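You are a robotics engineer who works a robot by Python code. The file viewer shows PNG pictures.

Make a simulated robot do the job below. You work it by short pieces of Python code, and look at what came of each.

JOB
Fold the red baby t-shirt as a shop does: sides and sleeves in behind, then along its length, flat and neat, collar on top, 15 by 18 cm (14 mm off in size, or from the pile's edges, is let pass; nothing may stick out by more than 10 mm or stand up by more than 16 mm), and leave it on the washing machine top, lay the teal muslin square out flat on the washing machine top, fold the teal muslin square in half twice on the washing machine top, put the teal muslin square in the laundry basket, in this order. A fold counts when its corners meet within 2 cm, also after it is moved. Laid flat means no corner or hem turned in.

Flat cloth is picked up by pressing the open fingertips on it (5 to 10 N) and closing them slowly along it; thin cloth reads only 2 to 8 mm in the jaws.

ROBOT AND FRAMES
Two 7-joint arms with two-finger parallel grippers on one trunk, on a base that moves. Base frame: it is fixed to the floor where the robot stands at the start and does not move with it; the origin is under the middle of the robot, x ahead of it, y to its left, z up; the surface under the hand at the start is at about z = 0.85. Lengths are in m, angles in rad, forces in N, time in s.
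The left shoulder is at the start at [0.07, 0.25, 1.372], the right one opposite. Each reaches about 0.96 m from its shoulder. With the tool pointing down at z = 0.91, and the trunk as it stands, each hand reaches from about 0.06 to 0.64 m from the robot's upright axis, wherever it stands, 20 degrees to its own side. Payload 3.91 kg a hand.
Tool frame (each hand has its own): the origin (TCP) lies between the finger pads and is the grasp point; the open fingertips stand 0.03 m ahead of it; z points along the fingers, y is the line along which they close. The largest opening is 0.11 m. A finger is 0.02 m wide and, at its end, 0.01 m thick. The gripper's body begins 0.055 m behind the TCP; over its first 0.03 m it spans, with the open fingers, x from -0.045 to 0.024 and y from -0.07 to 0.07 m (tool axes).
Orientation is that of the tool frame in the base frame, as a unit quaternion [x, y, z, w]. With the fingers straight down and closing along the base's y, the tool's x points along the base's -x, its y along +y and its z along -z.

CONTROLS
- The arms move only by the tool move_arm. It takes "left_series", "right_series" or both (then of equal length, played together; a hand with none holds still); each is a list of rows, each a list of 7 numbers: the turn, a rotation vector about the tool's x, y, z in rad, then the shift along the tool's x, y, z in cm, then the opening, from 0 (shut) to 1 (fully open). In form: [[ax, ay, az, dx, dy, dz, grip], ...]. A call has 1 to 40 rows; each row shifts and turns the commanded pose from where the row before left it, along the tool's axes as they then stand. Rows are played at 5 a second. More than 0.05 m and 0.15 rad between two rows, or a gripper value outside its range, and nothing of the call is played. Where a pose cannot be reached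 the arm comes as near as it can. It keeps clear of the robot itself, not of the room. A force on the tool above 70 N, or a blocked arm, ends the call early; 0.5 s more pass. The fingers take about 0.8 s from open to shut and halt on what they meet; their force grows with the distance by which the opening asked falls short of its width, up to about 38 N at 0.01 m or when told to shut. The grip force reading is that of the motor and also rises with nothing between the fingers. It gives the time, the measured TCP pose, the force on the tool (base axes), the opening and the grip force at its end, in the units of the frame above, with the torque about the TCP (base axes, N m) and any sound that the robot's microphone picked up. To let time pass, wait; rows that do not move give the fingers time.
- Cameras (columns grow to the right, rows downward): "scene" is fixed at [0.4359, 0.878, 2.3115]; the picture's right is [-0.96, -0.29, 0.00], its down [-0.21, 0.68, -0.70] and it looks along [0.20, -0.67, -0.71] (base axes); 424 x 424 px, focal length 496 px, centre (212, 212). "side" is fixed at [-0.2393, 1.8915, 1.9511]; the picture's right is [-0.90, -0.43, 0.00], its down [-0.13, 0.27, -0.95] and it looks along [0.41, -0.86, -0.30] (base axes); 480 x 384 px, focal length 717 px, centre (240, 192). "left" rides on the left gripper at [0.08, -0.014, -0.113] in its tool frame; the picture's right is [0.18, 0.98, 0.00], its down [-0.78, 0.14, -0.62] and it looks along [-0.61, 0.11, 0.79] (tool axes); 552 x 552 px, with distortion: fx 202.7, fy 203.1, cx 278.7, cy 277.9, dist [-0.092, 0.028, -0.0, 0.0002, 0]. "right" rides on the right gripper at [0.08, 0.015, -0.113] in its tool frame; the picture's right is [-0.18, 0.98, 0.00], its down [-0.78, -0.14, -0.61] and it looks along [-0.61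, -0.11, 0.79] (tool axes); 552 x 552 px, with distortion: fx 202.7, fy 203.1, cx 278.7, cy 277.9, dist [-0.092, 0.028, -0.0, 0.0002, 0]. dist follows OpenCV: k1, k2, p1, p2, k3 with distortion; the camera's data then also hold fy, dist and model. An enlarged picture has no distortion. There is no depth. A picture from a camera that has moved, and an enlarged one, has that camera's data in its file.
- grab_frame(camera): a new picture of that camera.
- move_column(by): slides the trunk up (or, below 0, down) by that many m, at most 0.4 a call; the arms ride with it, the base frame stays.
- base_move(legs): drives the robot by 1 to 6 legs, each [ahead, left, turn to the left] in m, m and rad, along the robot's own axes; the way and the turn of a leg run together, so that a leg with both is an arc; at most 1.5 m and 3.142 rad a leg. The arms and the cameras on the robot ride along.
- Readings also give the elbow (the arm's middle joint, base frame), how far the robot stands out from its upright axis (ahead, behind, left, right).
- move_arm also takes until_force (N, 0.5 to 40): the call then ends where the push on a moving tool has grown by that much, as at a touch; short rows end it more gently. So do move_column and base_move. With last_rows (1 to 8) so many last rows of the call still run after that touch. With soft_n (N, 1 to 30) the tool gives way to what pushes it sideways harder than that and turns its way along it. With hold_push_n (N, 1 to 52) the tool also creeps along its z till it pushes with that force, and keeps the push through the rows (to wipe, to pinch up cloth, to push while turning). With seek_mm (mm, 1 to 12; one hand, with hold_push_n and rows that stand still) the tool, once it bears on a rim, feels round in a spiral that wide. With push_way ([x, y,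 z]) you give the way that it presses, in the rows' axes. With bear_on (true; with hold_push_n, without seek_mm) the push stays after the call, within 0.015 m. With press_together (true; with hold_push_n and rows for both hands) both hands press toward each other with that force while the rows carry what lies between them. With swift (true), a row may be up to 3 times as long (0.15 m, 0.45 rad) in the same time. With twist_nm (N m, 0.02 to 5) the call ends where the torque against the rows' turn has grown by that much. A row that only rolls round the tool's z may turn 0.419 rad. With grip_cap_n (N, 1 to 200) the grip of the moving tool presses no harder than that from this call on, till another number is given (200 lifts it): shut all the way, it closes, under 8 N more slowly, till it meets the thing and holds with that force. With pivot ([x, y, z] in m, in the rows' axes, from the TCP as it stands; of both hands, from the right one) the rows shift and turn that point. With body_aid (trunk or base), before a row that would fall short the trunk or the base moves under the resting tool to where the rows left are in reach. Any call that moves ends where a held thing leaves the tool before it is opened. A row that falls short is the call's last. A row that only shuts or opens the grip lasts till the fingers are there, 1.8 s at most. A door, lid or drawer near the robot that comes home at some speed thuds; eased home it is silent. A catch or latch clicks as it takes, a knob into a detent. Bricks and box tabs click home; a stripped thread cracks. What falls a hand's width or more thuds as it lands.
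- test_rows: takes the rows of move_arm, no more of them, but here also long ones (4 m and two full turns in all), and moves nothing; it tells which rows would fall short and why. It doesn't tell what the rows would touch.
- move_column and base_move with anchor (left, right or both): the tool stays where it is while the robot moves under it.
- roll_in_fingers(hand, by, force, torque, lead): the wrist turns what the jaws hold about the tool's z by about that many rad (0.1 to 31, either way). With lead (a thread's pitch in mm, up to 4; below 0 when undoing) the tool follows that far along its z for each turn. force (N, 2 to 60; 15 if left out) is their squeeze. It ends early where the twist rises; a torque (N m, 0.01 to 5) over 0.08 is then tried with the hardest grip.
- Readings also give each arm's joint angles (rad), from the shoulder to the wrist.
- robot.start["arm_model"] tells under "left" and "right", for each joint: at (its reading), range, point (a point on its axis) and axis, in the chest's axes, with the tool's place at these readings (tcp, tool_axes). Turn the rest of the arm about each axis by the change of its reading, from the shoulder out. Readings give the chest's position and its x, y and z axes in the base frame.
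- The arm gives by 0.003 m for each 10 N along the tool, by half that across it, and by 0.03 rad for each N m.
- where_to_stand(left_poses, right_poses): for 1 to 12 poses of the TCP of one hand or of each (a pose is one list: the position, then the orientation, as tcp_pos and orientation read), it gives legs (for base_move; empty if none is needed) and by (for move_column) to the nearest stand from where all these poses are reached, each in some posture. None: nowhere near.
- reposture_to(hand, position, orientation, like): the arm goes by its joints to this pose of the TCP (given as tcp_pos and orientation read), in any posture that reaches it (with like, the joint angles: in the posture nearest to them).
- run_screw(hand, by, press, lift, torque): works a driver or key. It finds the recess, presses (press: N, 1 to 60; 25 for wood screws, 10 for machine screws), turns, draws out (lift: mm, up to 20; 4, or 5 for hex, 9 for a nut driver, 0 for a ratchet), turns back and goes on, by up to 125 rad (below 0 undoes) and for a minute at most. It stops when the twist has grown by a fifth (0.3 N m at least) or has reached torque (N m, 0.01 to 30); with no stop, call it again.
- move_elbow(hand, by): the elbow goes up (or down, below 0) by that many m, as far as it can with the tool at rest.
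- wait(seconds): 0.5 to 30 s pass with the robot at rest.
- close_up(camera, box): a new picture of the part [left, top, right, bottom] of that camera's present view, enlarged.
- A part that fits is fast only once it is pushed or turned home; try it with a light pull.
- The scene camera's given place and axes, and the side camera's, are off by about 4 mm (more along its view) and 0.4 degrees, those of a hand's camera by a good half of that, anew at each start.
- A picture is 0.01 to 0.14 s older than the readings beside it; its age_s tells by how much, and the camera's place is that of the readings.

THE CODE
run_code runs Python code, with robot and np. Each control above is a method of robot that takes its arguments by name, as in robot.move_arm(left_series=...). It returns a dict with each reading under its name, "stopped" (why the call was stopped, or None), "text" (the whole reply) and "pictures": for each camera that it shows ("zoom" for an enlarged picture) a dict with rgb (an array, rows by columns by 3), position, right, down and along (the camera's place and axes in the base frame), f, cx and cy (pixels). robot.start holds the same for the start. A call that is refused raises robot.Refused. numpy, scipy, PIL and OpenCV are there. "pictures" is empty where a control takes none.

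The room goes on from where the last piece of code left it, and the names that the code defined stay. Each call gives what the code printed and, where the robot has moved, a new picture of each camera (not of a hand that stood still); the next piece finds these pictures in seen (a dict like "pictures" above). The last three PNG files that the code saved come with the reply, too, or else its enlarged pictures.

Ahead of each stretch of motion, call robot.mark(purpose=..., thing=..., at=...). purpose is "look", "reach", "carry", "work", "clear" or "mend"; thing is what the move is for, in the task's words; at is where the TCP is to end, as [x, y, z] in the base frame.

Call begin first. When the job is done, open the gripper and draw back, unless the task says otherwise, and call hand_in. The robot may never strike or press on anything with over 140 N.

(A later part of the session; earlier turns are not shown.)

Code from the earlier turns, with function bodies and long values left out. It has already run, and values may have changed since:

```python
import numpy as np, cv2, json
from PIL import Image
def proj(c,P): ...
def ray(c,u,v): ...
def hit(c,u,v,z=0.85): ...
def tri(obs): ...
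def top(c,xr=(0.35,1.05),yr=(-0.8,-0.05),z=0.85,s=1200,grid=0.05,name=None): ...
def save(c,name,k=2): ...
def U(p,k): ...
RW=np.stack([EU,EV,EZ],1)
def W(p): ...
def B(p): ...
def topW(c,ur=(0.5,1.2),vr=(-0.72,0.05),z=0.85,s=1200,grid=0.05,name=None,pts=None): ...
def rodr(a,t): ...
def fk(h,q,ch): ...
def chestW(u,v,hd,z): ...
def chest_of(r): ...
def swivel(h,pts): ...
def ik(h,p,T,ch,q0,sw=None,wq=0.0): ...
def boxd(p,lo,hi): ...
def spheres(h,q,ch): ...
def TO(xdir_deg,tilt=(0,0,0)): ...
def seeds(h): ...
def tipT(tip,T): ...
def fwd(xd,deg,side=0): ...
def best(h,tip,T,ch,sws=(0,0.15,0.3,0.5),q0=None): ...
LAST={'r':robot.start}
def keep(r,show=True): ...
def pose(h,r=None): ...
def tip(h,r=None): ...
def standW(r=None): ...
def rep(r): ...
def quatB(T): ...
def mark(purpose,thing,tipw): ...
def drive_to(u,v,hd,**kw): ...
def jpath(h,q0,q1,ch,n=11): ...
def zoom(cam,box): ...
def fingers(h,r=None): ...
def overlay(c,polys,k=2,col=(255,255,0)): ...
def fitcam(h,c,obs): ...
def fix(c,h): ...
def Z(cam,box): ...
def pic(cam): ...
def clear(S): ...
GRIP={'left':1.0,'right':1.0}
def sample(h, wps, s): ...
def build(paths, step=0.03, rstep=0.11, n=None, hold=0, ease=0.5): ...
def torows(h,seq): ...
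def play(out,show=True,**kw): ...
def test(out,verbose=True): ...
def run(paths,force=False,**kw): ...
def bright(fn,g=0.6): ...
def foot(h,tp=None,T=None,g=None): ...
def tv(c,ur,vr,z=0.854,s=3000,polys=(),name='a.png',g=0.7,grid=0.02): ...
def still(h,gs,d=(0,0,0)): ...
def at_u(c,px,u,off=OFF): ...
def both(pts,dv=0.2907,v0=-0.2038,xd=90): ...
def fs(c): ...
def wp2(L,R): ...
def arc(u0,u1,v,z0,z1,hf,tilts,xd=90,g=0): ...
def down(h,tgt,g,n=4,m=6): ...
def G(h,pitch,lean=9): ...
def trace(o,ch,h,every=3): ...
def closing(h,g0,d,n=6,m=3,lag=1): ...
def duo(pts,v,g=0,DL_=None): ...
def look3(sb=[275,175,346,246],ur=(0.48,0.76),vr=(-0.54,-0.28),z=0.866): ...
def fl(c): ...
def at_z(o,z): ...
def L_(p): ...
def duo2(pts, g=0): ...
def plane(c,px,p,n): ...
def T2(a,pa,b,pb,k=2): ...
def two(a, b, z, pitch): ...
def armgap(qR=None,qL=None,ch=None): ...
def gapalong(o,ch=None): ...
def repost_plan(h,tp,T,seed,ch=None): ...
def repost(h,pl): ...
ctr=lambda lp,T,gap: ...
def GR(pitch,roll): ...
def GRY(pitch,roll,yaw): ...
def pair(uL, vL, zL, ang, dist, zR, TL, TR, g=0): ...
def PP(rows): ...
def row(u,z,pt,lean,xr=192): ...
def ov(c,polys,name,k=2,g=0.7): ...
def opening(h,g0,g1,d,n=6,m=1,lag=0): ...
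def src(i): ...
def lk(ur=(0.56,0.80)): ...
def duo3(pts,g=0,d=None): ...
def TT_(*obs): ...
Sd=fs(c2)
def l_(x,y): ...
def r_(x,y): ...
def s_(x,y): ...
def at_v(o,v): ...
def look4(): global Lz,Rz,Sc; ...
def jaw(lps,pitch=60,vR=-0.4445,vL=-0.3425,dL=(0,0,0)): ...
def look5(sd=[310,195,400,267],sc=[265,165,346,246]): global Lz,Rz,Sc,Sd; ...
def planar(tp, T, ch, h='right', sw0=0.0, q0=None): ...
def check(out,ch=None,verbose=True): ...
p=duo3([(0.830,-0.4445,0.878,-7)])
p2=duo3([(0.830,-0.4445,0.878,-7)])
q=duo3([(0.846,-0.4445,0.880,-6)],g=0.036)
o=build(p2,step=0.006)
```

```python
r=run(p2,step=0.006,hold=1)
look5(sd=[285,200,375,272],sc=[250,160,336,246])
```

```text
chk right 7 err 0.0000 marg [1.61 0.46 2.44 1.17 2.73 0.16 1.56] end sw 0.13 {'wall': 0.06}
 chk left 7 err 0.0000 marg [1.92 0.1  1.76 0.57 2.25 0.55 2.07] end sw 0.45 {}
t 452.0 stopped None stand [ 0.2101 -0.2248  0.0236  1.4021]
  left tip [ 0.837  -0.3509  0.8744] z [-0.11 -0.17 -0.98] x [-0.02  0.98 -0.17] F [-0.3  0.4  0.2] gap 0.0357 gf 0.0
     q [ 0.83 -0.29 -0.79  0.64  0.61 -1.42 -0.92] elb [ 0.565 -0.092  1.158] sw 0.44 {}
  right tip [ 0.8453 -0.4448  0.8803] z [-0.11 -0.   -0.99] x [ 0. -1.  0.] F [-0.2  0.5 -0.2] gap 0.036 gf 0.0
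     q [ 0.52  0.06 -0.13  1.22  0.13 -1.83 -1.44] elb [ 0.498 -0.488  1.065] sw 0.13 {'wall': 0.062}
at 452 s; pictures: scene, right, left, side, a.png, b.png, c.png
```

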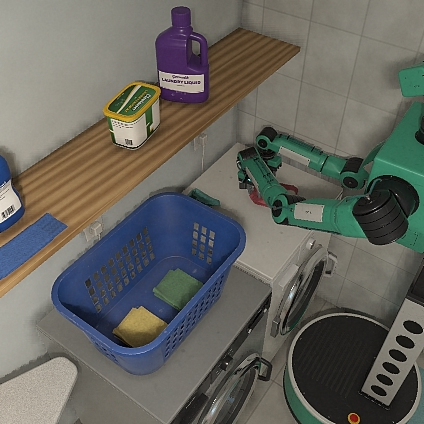

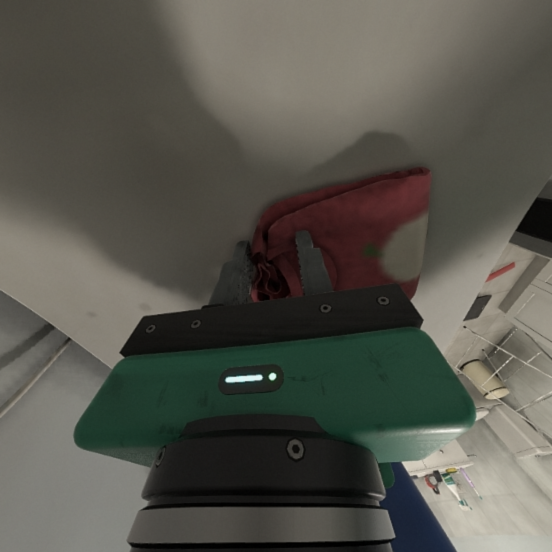

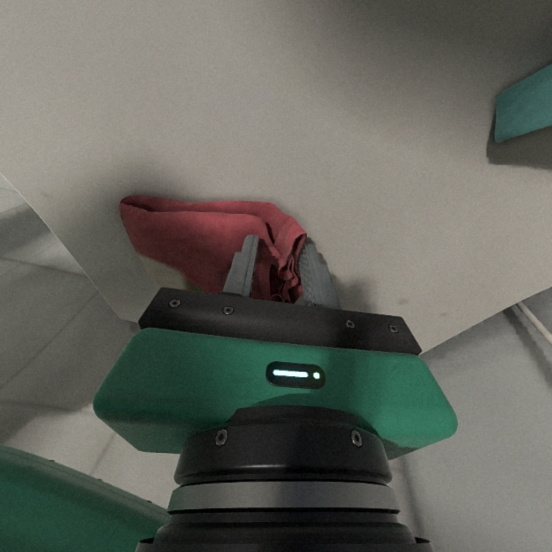

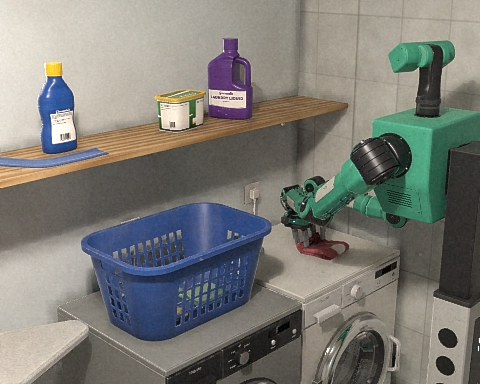

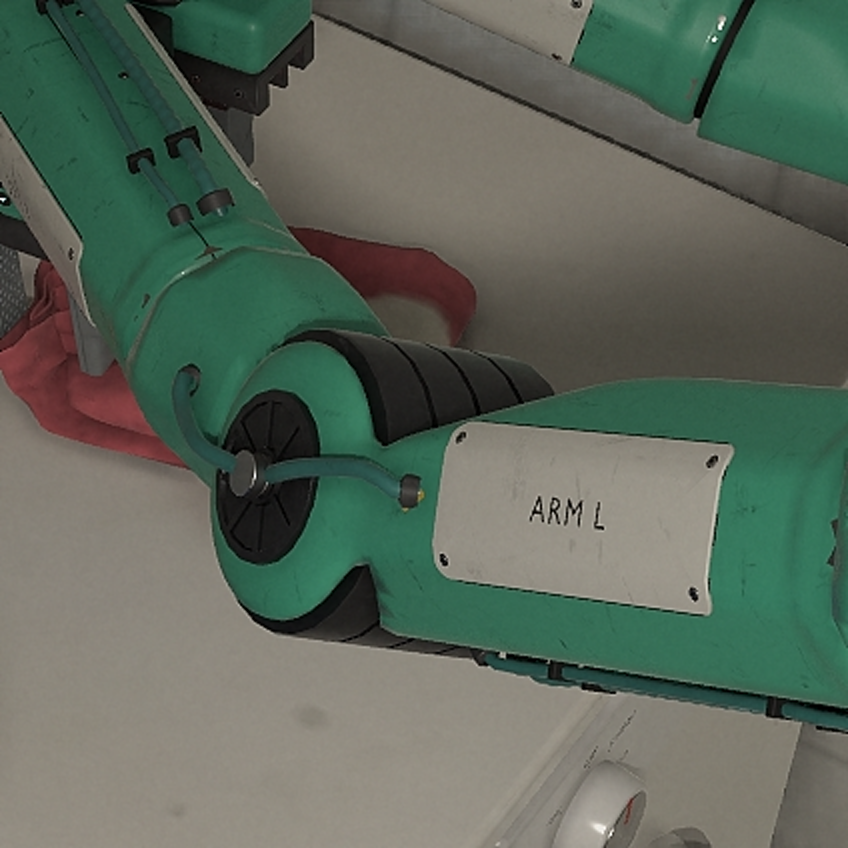

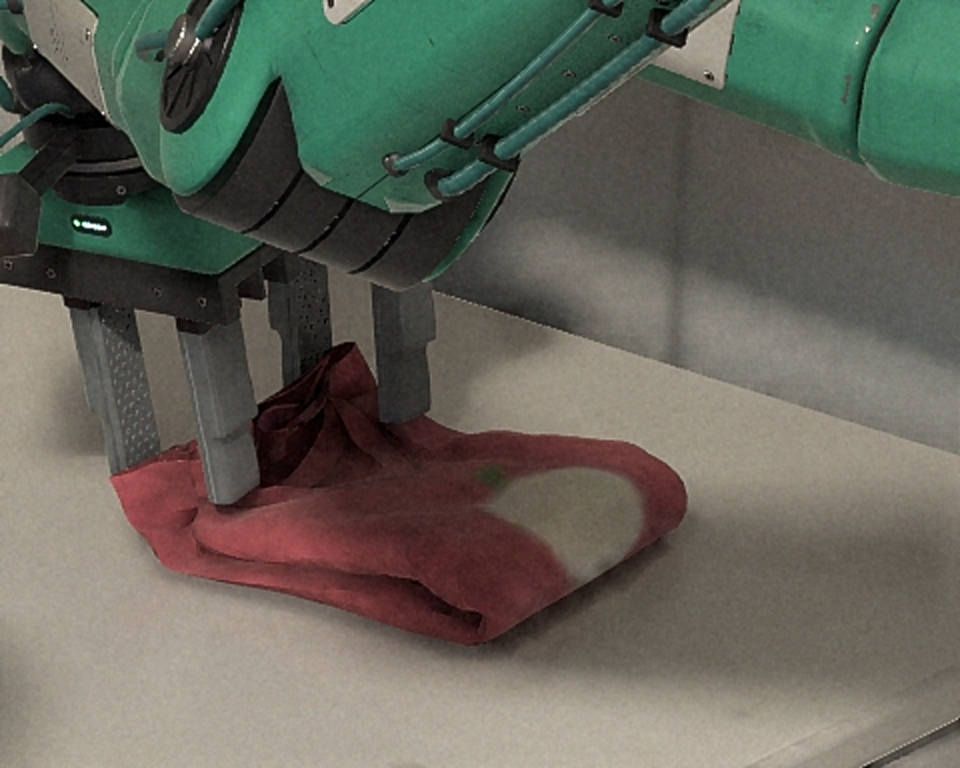

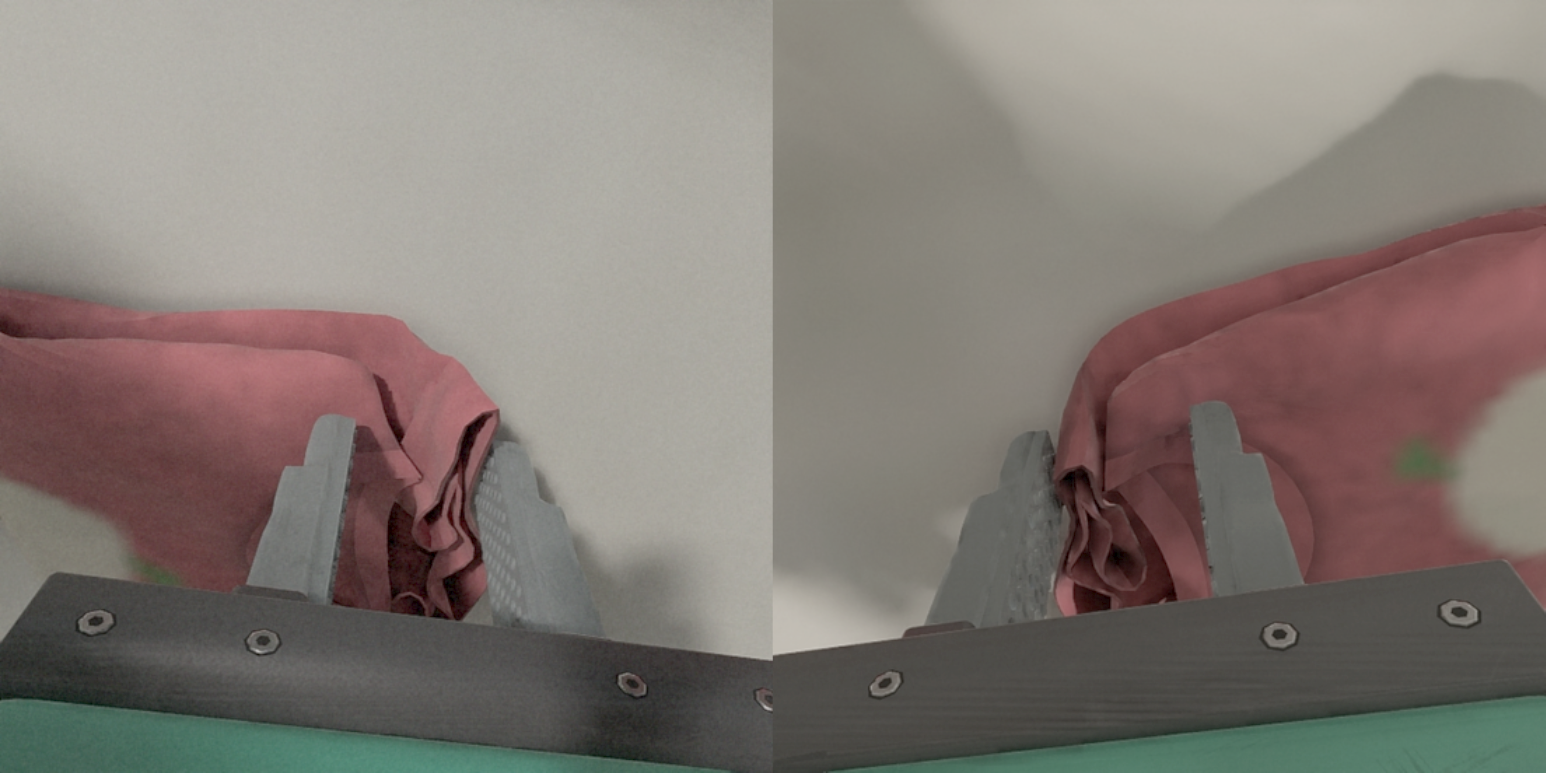

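```python
mark('clear','red baby t-shirt',(0.86,-0.4445,0.925))
a=duo3([(0.858,-0.4445,0.890,-4)],g=0.058);b=duo3([(0.864,-0.4445,0.925,1)],g=0.06)
for h in a: a[h]+=b[h]
r=run(a,step=0.008,hold=1)
look5(sd=[285,200,375,272],sc=[250,160,336,246])
```

```text
chk right 9 err 0.0000 marg [1.67 0.46 2.43 1.16 2.73 0.18 1.56] end sw 0.13 {'wall': 0.059}
 chk left 9 err 0.0000 marg [1.98 0.1  1.75 0.56 2.26 0.56 2.07] end sw 0.47 {}
t 454.3 stopped None stand [ 0.2101 -0.2248  0.0236  1.402 ]
  left tip [ 0.8547 -0.3495  0.9188] z [ 0.02 -0.17 -0.98] x [ 0.    0.98 -0.17] F [ 0.4  0.6 -0.3] gap 0.0606 gf 0.2
     q [ 0.81 -0.23 -0.81  0.86  0.55 -1.46 -0.85] elb [ 0.564 -0.07   1.147] sw 0.47 {'basket': 0.074}
  right tip [ 0.8646 -0.445   0.9258] z [ 0.02  0.   -1.  ] x [ 0. -1. -0.] F [-0.7  0.2 -0.2] gap 0.058 gf 0.1
     q [ 0.51  0.06 -0.11  1.35  0.11 -1.84 -1.44] elb [ 0.498 -0.488  1.064] sw 0.12 {'wall': 0.062}
at 454 s; pictures: scene, right, left, side, a.png, b.png, c.png
```

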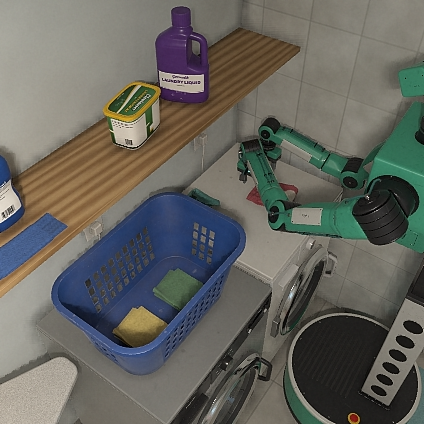

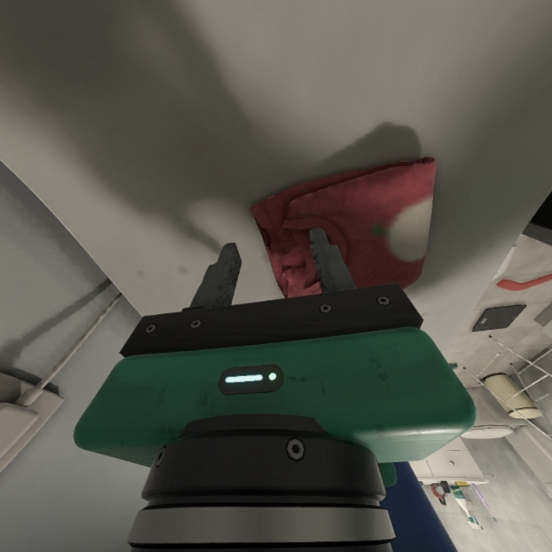

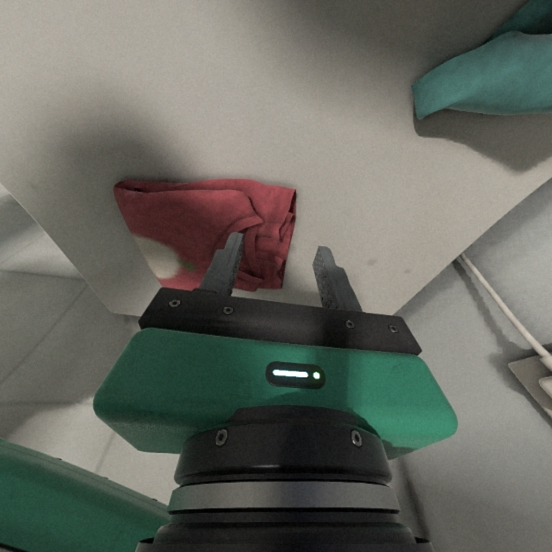

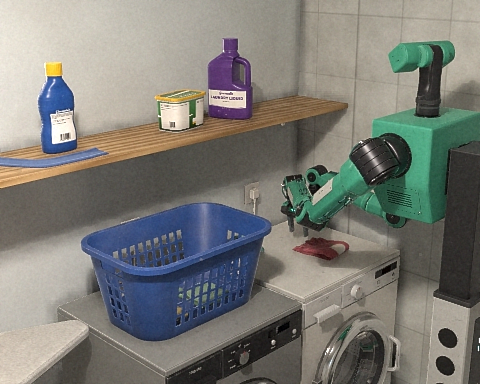

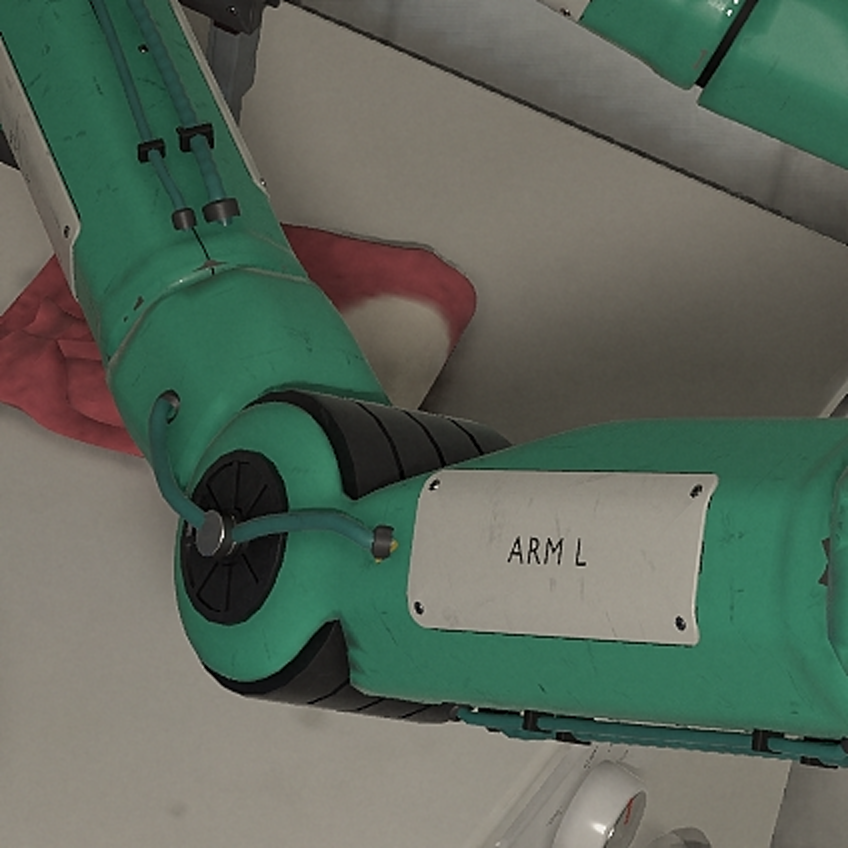

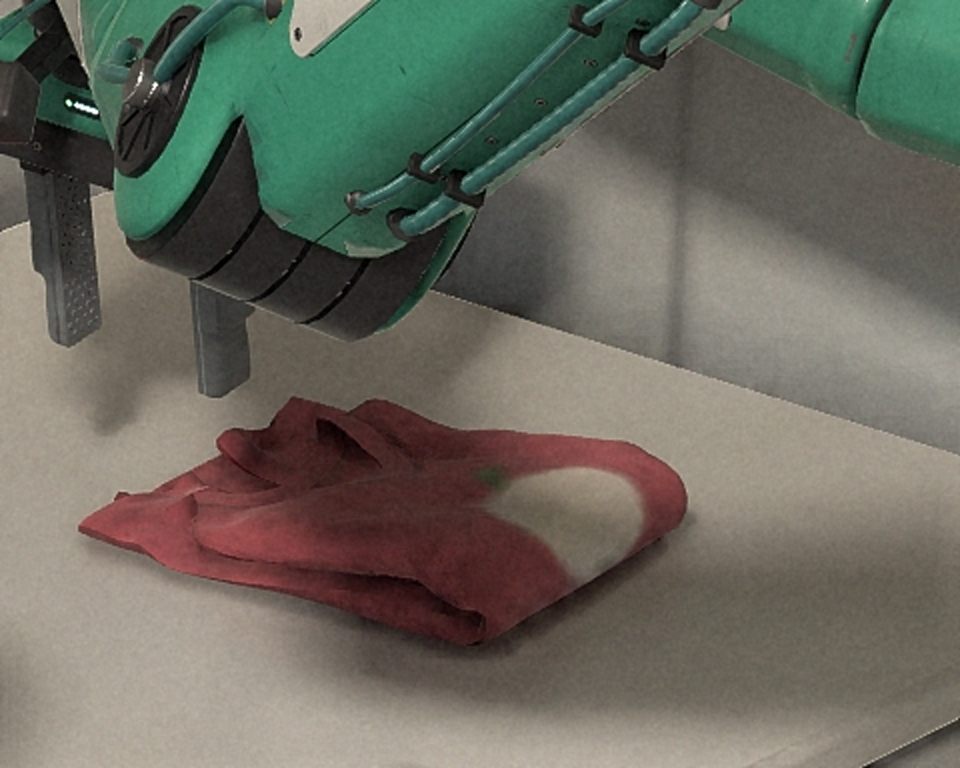

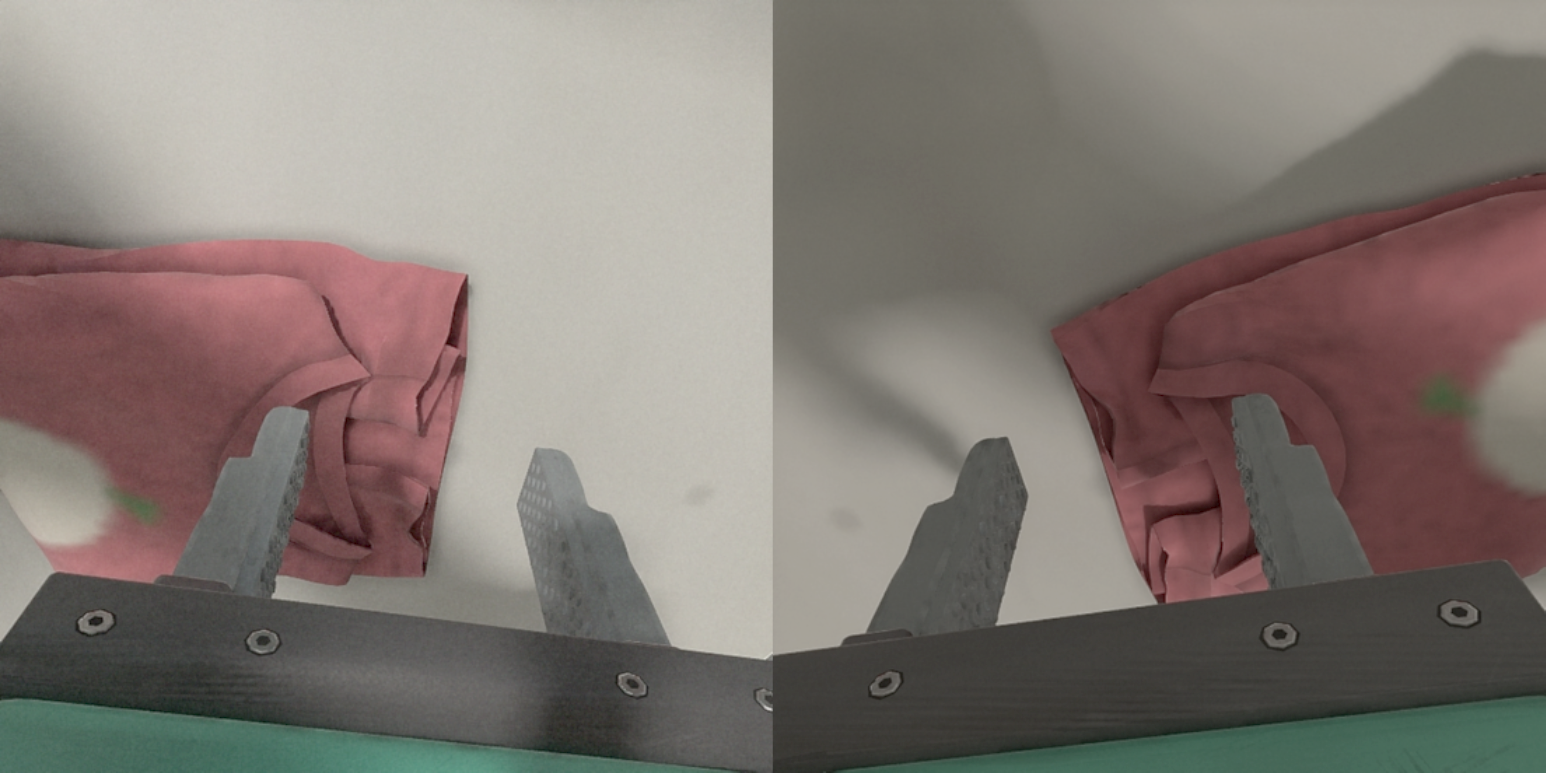

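```python
cl=Z('left',[100,130,340,370]);cr=Z('right',[220,110,460,350]);Lz=fl(cl);Rz=cr
tv(Lz,(0.66,0.92),(-0.52,-0.28),z=0.868,s=3000,name='a.png')
tv(Rz,(0.66,0.92),(-0.52,-0.28),z=0.868,s=3000,name='b.png')
Image.fromarray(cv2.resize(np.hstack([cl['rgb'],cr['rgb']]),None,fx=1.4,fy=1.4)).save('c.png');bright('c.png',0.6)
```

```text
at 454 s; pictures: a.png, b.png, c.png
```

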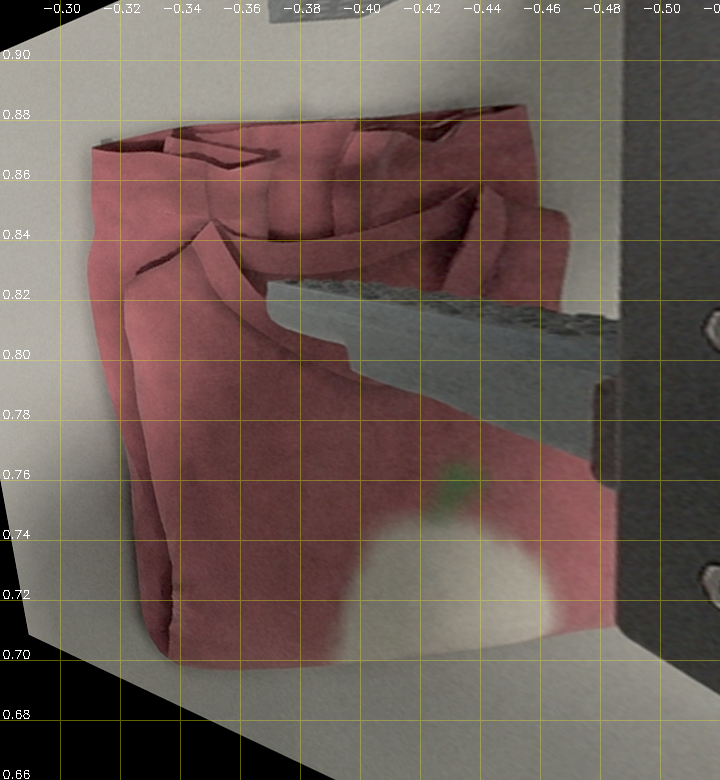

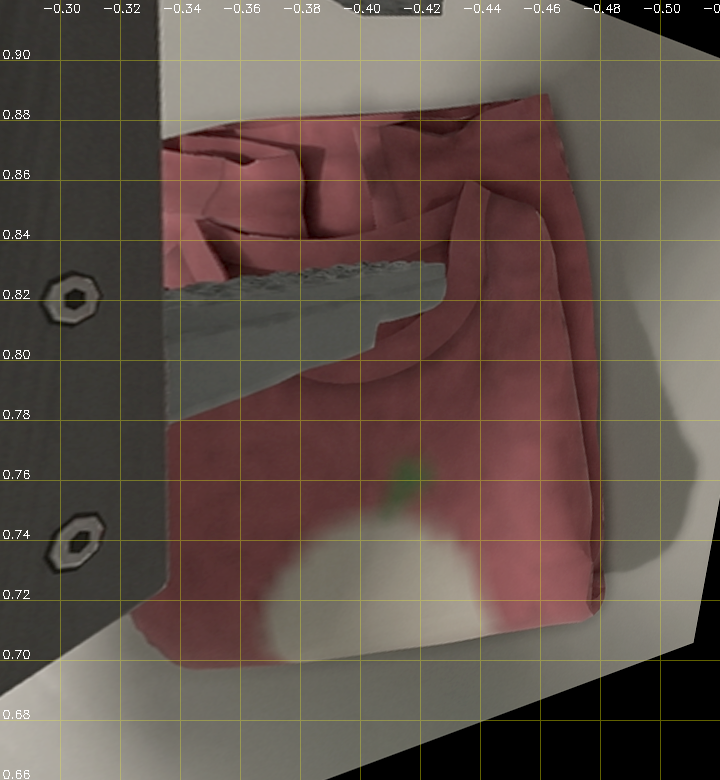

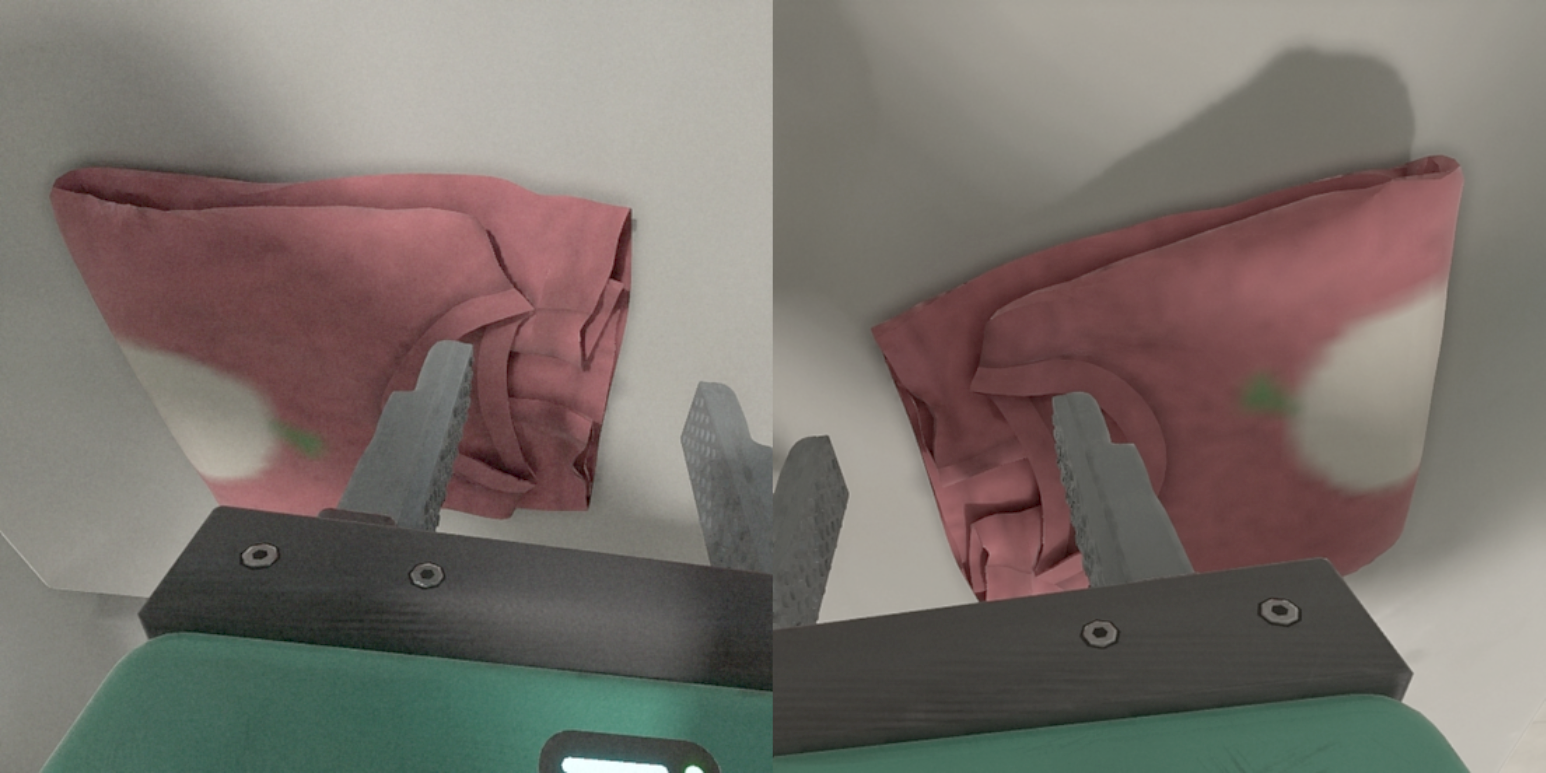

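```python
print('leaf',TT_(l_(305,442),r_(1258,395),s_(490,476)))
print('L collar tip',TT_(l_(535,312),r_(1037,572)))
print('R collar tip',TT_(l_(537,487),r_(971,388)))
print('R hem corner',TT_(l_(590,510),r_(872,328)))
print('L hem corner',TT_(l_(632,208),s_(79,526)))
print('R shoulder',TT_(l_(512,514),r_(988,320)), TT_(l_(512,514),r_(988,320),s_(372,400)))
print('L shoulder',TT_(l_(462,212),s_(195,535)))
print('L fold',TT_(l_(52,188),s_(487,630)))
print('R fold',TT_(r_(1462,170),s_(686,500)))
print('hem flap tip',TT_(l_(585,368),r_(972,522)))
# dense stereo by plane sweep between left & right wrist cameras
import cv2
def warp(c,ur,vr,z,s):
    us=np.arange(ur[1],ur[0],-1/s);vs=np.arange(vr[1],vr[0],-1/s)
    UU,VV=np.meshgrid(us,vs,indexing='ij');P=np.stack([UU,VV,np.full_like(UU,z)],-1).reshape(-1,3)
    Pb=np.array(B(P)) if np.array(B(P)).shape==P.shape else None
    d=Pb-np.array(c['position']);zz=d@np.array(c['along'])
    x=c['f']*(d@np.array(c['right']))/zz+c['cx'];y=c['f']*(d@np.array(c['down']))/zz+c['cy']
    return cv2.remap(c['rgb'],x.reshape(UU.shape).astype(np.float32),y.reshape(UU.shape).astype(np.float32),cv2.INTER_LINEAR)
c2=zoom('side',[288,222,354,270]);save(c2,'a.png',2);bright('a.png',0.6);Sd2=fs(c2)
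```

```text
leaf (array([ 0.7254, -0.4271,  0.8374]), array([37.7, 35.8, 53.5]))
L collar tip (array([ 0.8464, -0.3497,  0.8708]), array([0.6, 0.6]))
R collar tip (array([ 0.8594, -0.438 ,  0.8722]), array([0.2, 0.2]))
R hem corner (array([ 0.8886, -0.4608,  0.863 ]), array([0.9, 0.9]))
L hem corner (array([ 0.8816, -0.4017,  0.6854]), array([22.2, 22.2]))
R shoulder (array([ 0.8502, -0.4597,  0.872 ]), array([0.2, 0.2])) (array([ 0.8169, -0.4637,  0.8293]), array([45.9, 38.7, 75.2]))
L shoulder (array([ 0.8001, -0.3933,  0.7326]), array([7.3, 7.3]))
L fold (array([ 0.6421, -0.3771,  0.791 ]), array([2.5, 2.5]))
R fold (array([ 0.6302, -0.4718,  0.7842]), array([30.4, 30.4]))
hem flap tip (array([ 0.8695, -0.3754,  0.8635]), array([0.3, 0.3]))
at 454 s; pictures: a.png
```

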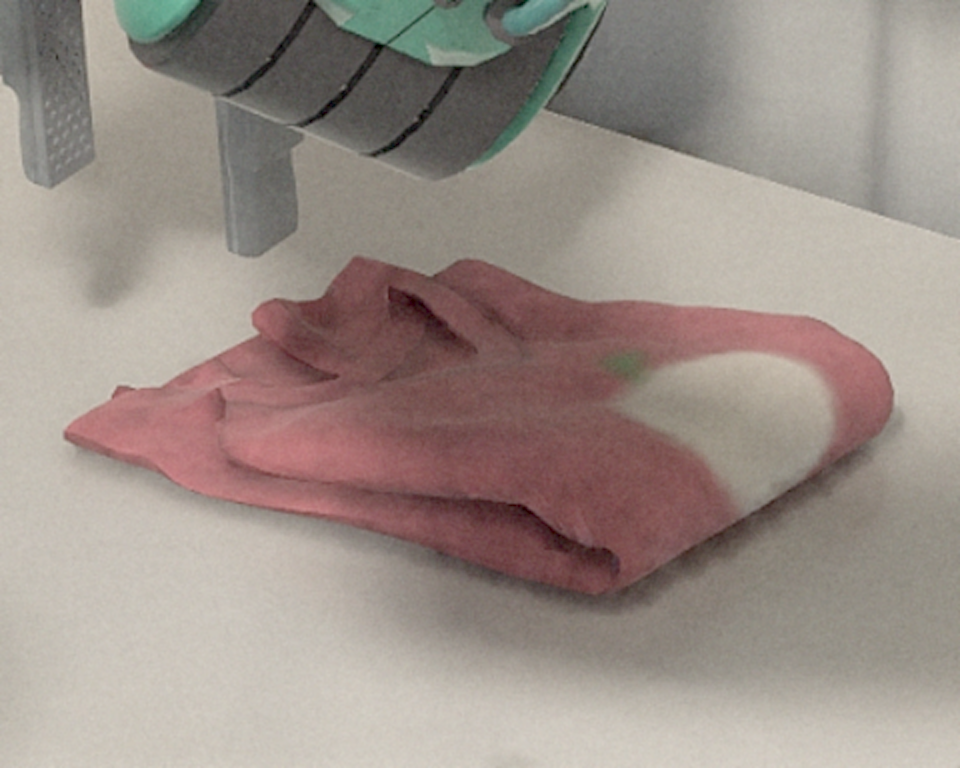

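```python
def d_(x,y,c=None): return (Sd if c is None else c,*U((x,y),2))
print('leaf',TT_(l_(305,442),r_(1258,395)),TT_(l_(305,442),r_(1258,395),d_(490,476)))
print('L hem corner',TT_(l_(632,208),d_(79,526)))
print('L fold',TT_(l_(52,188),d_(487,630)))
print('R fold',TT_(r_(1462,170),d_(686,500)))
print('L edge bump',TT_(l_(130,205),d_(418,578)))
def warp(c,ur,vr,z,s):
    us=np.arange(ur[1],ur[0],-1/s);vs=np.arange(vr[1],vr[0],-1/s)
    UU,VV=np.meshgrid(us,vs,indexing='ij');P=np.stack([UU,VV,np.full_like(UU,z)],-1).reshape(-1,3)
    d=P@RW.T-np.array(c['position']);zz=d@np.array(c['along'])
    x=c['f']*(d@np.array(c['right']))/zz+c['cx'];y=c['f']*(d@np.array(c['down']))/zz+c['cy']
    return cv2.remap(c['rgb'],x.reshape(UU.shape).astype(np.float32),y.reshape(UU.shape).astype(np.float32),cv2.INTER_LINEAR)
# apple outline stereo
for pl_,pr_ in [((275,430),(1296,412))]:
    print('apple top',TT_(l_(*pl_),r_(*pr_)))
ims=[np.hstack([warp(Lz,(0.68,0.90),(-0.5,-0.3),z,2000),warp(Rz,(0.68,0.90),(-0.5,-0.3),z,2000),warp(Sd2,(0.68,0.90),(-0.5,-0.3),z,2000)]) for z in (0.872,0.880)]
Image.fromarray(np.vstack(ims)).save('a.png');bright('a.png',0.6)
```

```text
leaf (array([ 0.7646, -0.4215,  0.8779]), array([1.2, 1.2])) (array([ 0.764 , -0.4226,  0.8786]), array([1.1, 2.1, 2.2]))
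L hem corner (array([ 0.8721, -0.3146,  0.8595]), array([0.8, 0.8]))
L fold (array([ 0.6968, -0.3389,  0.8627]), array([0.4, 0.4]))
R fold (array([ 0.7128, -0.4774,  0.8682]), array([1.6, 1.6]))
L edge bump (array([ 0.7261, -0.3339,  0.8752]), array([0.6, 0.6]))
apple top (array([ 0.7538, -0.4147,  0.8804]), array([0.1, 0.1]))
at 454 s; pictures: a.png
```

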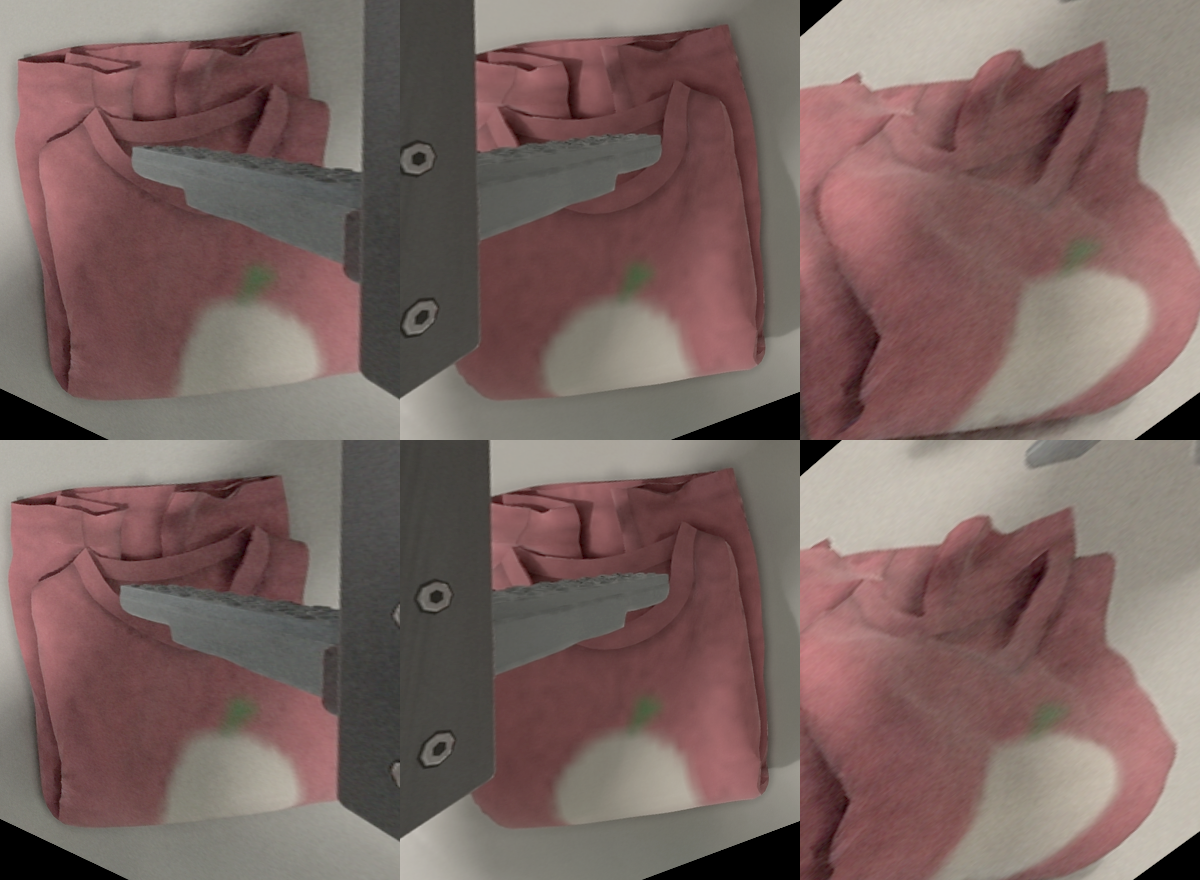

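```python
ang=6.5;ca,sa=np.cos(np.radians(ang)),np.sin(np.radians(ang))
def AB(a,b,z): return np.array([ca*a-sa*b,sa*a+ca*b,z])
def ab(p): return np.array([ca*p[0]+sa*p[1],-sa*p[0]+ca*p[1],p[2]]).round(4)
RZ=lambda d: rodr([0,0,1],np.radians(d))
TH=RZ(ang)@fwd(0,18);TM=RZ(ang)@fwd(180,24)
pH=L_(AB(0.8335,-0.485,0.862));pM=AB(0.672,-0.486,0.872)
print(pH,pM)
paths={'left':[(np.array([0.85,-0.31,0.945]),RZ(45)@fwd(0,10),0.08),(pH+[0,0,0.045],TH,0.108)],
       'right':[(np.array([0.79,-0.45,0.93]),RZ(45)@fwd(180,18),0.07),(pM+[0,0,0.035],TM,0.085)]}
o=build(paths);print(check(o));print(test(o,True))
```

```text
[ 0.875  -0.3985  0.857 ] [ 0.7227 -0.4068  0.872 ]
 chk left 17 err 0.0000 marg [1.98 0.03 1.3  0.57 2.3  0.39 0.98] end sw 0.89 {'basket': 0.047}
 chk right 17 err 0.0000 marg [1.1  0.01 2.32 0.54 2.63 0.17 1.59] end sw -0.50 {'wall': 0.053}
True
  test: every row is in reach
True
at 454 s; pictures: scene, side
```

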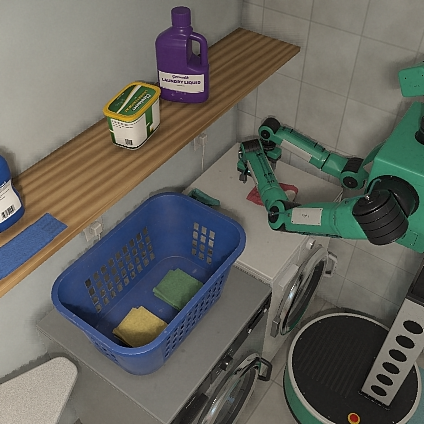

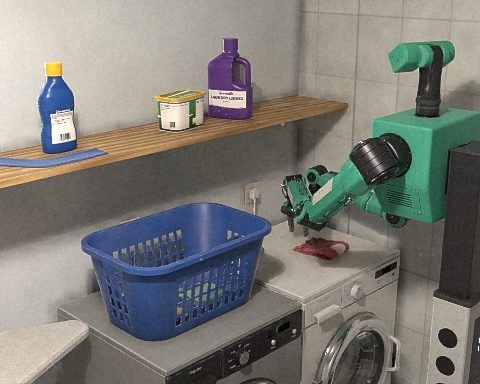

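```python
mark('reach','red baby t-shirt',pM+[0,0,0.035])
r=run(paths,until_force=None) if False else run(paths,rstep=0.09)
c2=zoom('side',[285,210,365,274]);save(c2,'a.png',2);bright('a.png',0.7);Sd=fs(c2)
cl=Z('left',[150,90,410,350]);cr=Z('right',[150,90,410,350]);Lz=fl(cl);Rz=cr
Image.fromarray(cv2.resize(np.hstack([cl['rgb'],cr['rgb']]),None,fx=1.4,fy=1.4)).save('c.png');bright('c.png',0.6)
```

```text
chk left 21 err 0.0000 marg [1.98 0.03 1.3  0.57 2.3  0.39 0.98] end sw 0.89 {'basket': 0.047}
 chk right 21 err 0.0000 marg [1.1  0.01 2.32 0.54 2.63 0.17 1.58] end sw -0.50 {'wall': 0.053}
Traceback (most recent call last):
  File "code21", line 50, in play
    return keep(r,show)
  File "code11", line 5, in keep
    if show: rep(r)
             ~~~^^^
  File "code11", line 14, in rep
    print('t',r['t'],'stopped',r['stopped'],'stand',standW(r))
                                                    ~~~~~~^^^
  File "code11", line 12, in standW
    r=r or LAST['r'];x,y,a=r['robot x, y, heading'];p=W([x,y,0]);return np.array([p[0],p[1],a-TH,r['chest position'][2]])
                                                                        ~~~~~~~~^^^^^^^^^^^^^^^^^^^^^^^^^^^^^^^^^^^^^^^^^
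ValueError: setting an array element with a sequence. The requested array has an inhomogeneous shape after 1 dimensions. The detected shape was (4,) + inhomogeneous part.
at 459 s; pictures: scene, right, left, side
```

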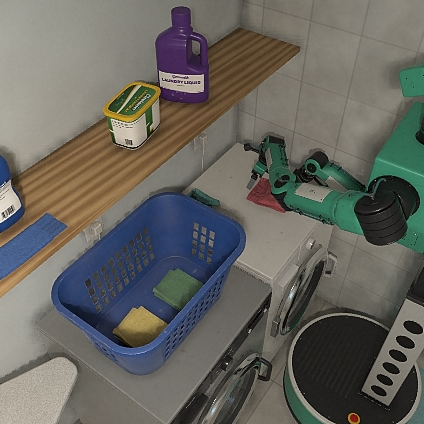

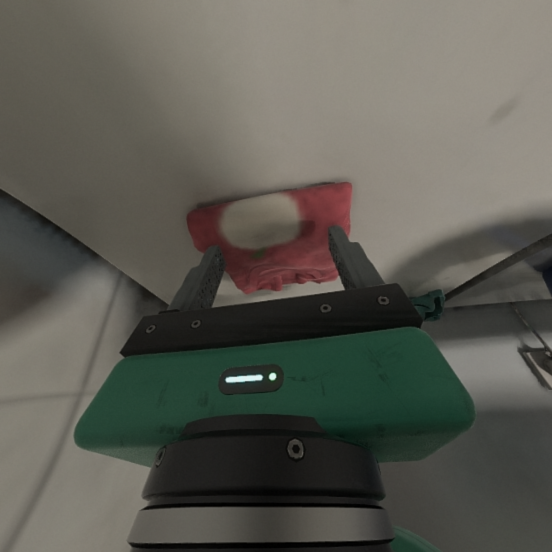

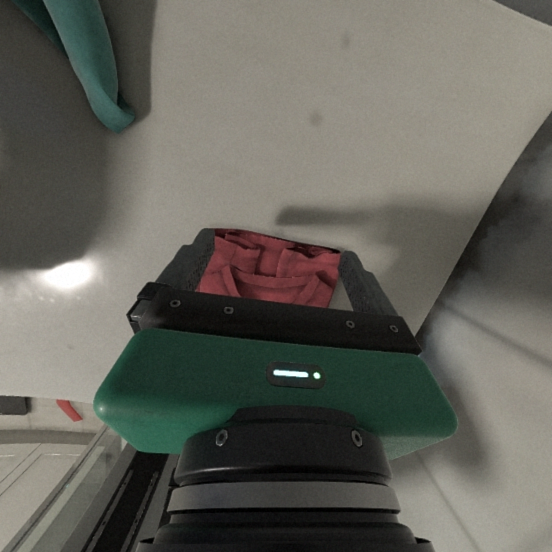

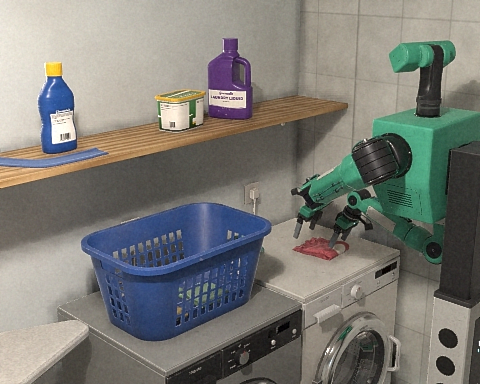

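```python
THo=TH;TH=float(np.arctan2(RW[1,0],RW[0,0]));print(np.degrees(TH))
import types
mine={'ang','ca','sa','AB','ab','RZ','TM','pH','pM','paths','warp','d_','Sd2'}
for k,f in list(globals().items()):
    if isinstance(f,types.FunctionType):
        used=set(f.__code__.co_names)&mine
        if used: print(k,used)
rep(LAST['r'])
def lk3(sd=[285,210,365,274],lb=[150,150,410,410],rb=[150,110,410,370],g=0.6):
    global Sd,Lz,Rz
    c2=zoom('side',sd);save(c2,'a.png',2);bright('a.png',0.7);Sd=fs(c2)
    cl=Z('left',lb);cr=Z('right',rb);Lz=fl(cl);Rz=cr
    Image.fromarray(cv2.resize(np.hstack([cl['rgb'],cr['rgb']]),None,fx=1.4,fy=1.4)).save('c.png');bright('c.png',g)
lk3(lb=[180,160,380,360],rb=[175,130,375,330])
c2=zoom('scene',[235,160,305,230]);save(c2,'b.png',2);Sc=fs(c2)
```

```text
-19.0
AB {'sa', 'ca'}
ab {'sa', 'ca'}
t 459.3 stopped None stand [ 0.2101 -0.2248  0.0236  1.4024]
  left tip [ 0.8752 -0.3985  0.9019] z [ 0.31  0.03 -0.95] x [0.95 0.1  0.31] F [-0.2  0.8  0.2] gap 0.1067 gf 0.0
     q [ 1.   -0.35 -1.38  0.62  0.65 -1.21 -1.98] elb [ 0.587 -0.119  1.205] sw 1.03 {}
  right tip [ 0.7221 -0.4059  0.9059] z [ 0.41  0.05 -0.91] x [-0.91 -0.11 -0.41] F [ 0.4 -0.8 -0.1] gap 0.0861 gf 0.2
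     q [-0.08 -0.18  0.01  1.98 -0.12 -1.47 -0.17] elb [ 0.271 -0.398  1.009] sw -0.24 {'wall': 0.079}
at 459 s; pictures: a.png, c.png, b.png
```

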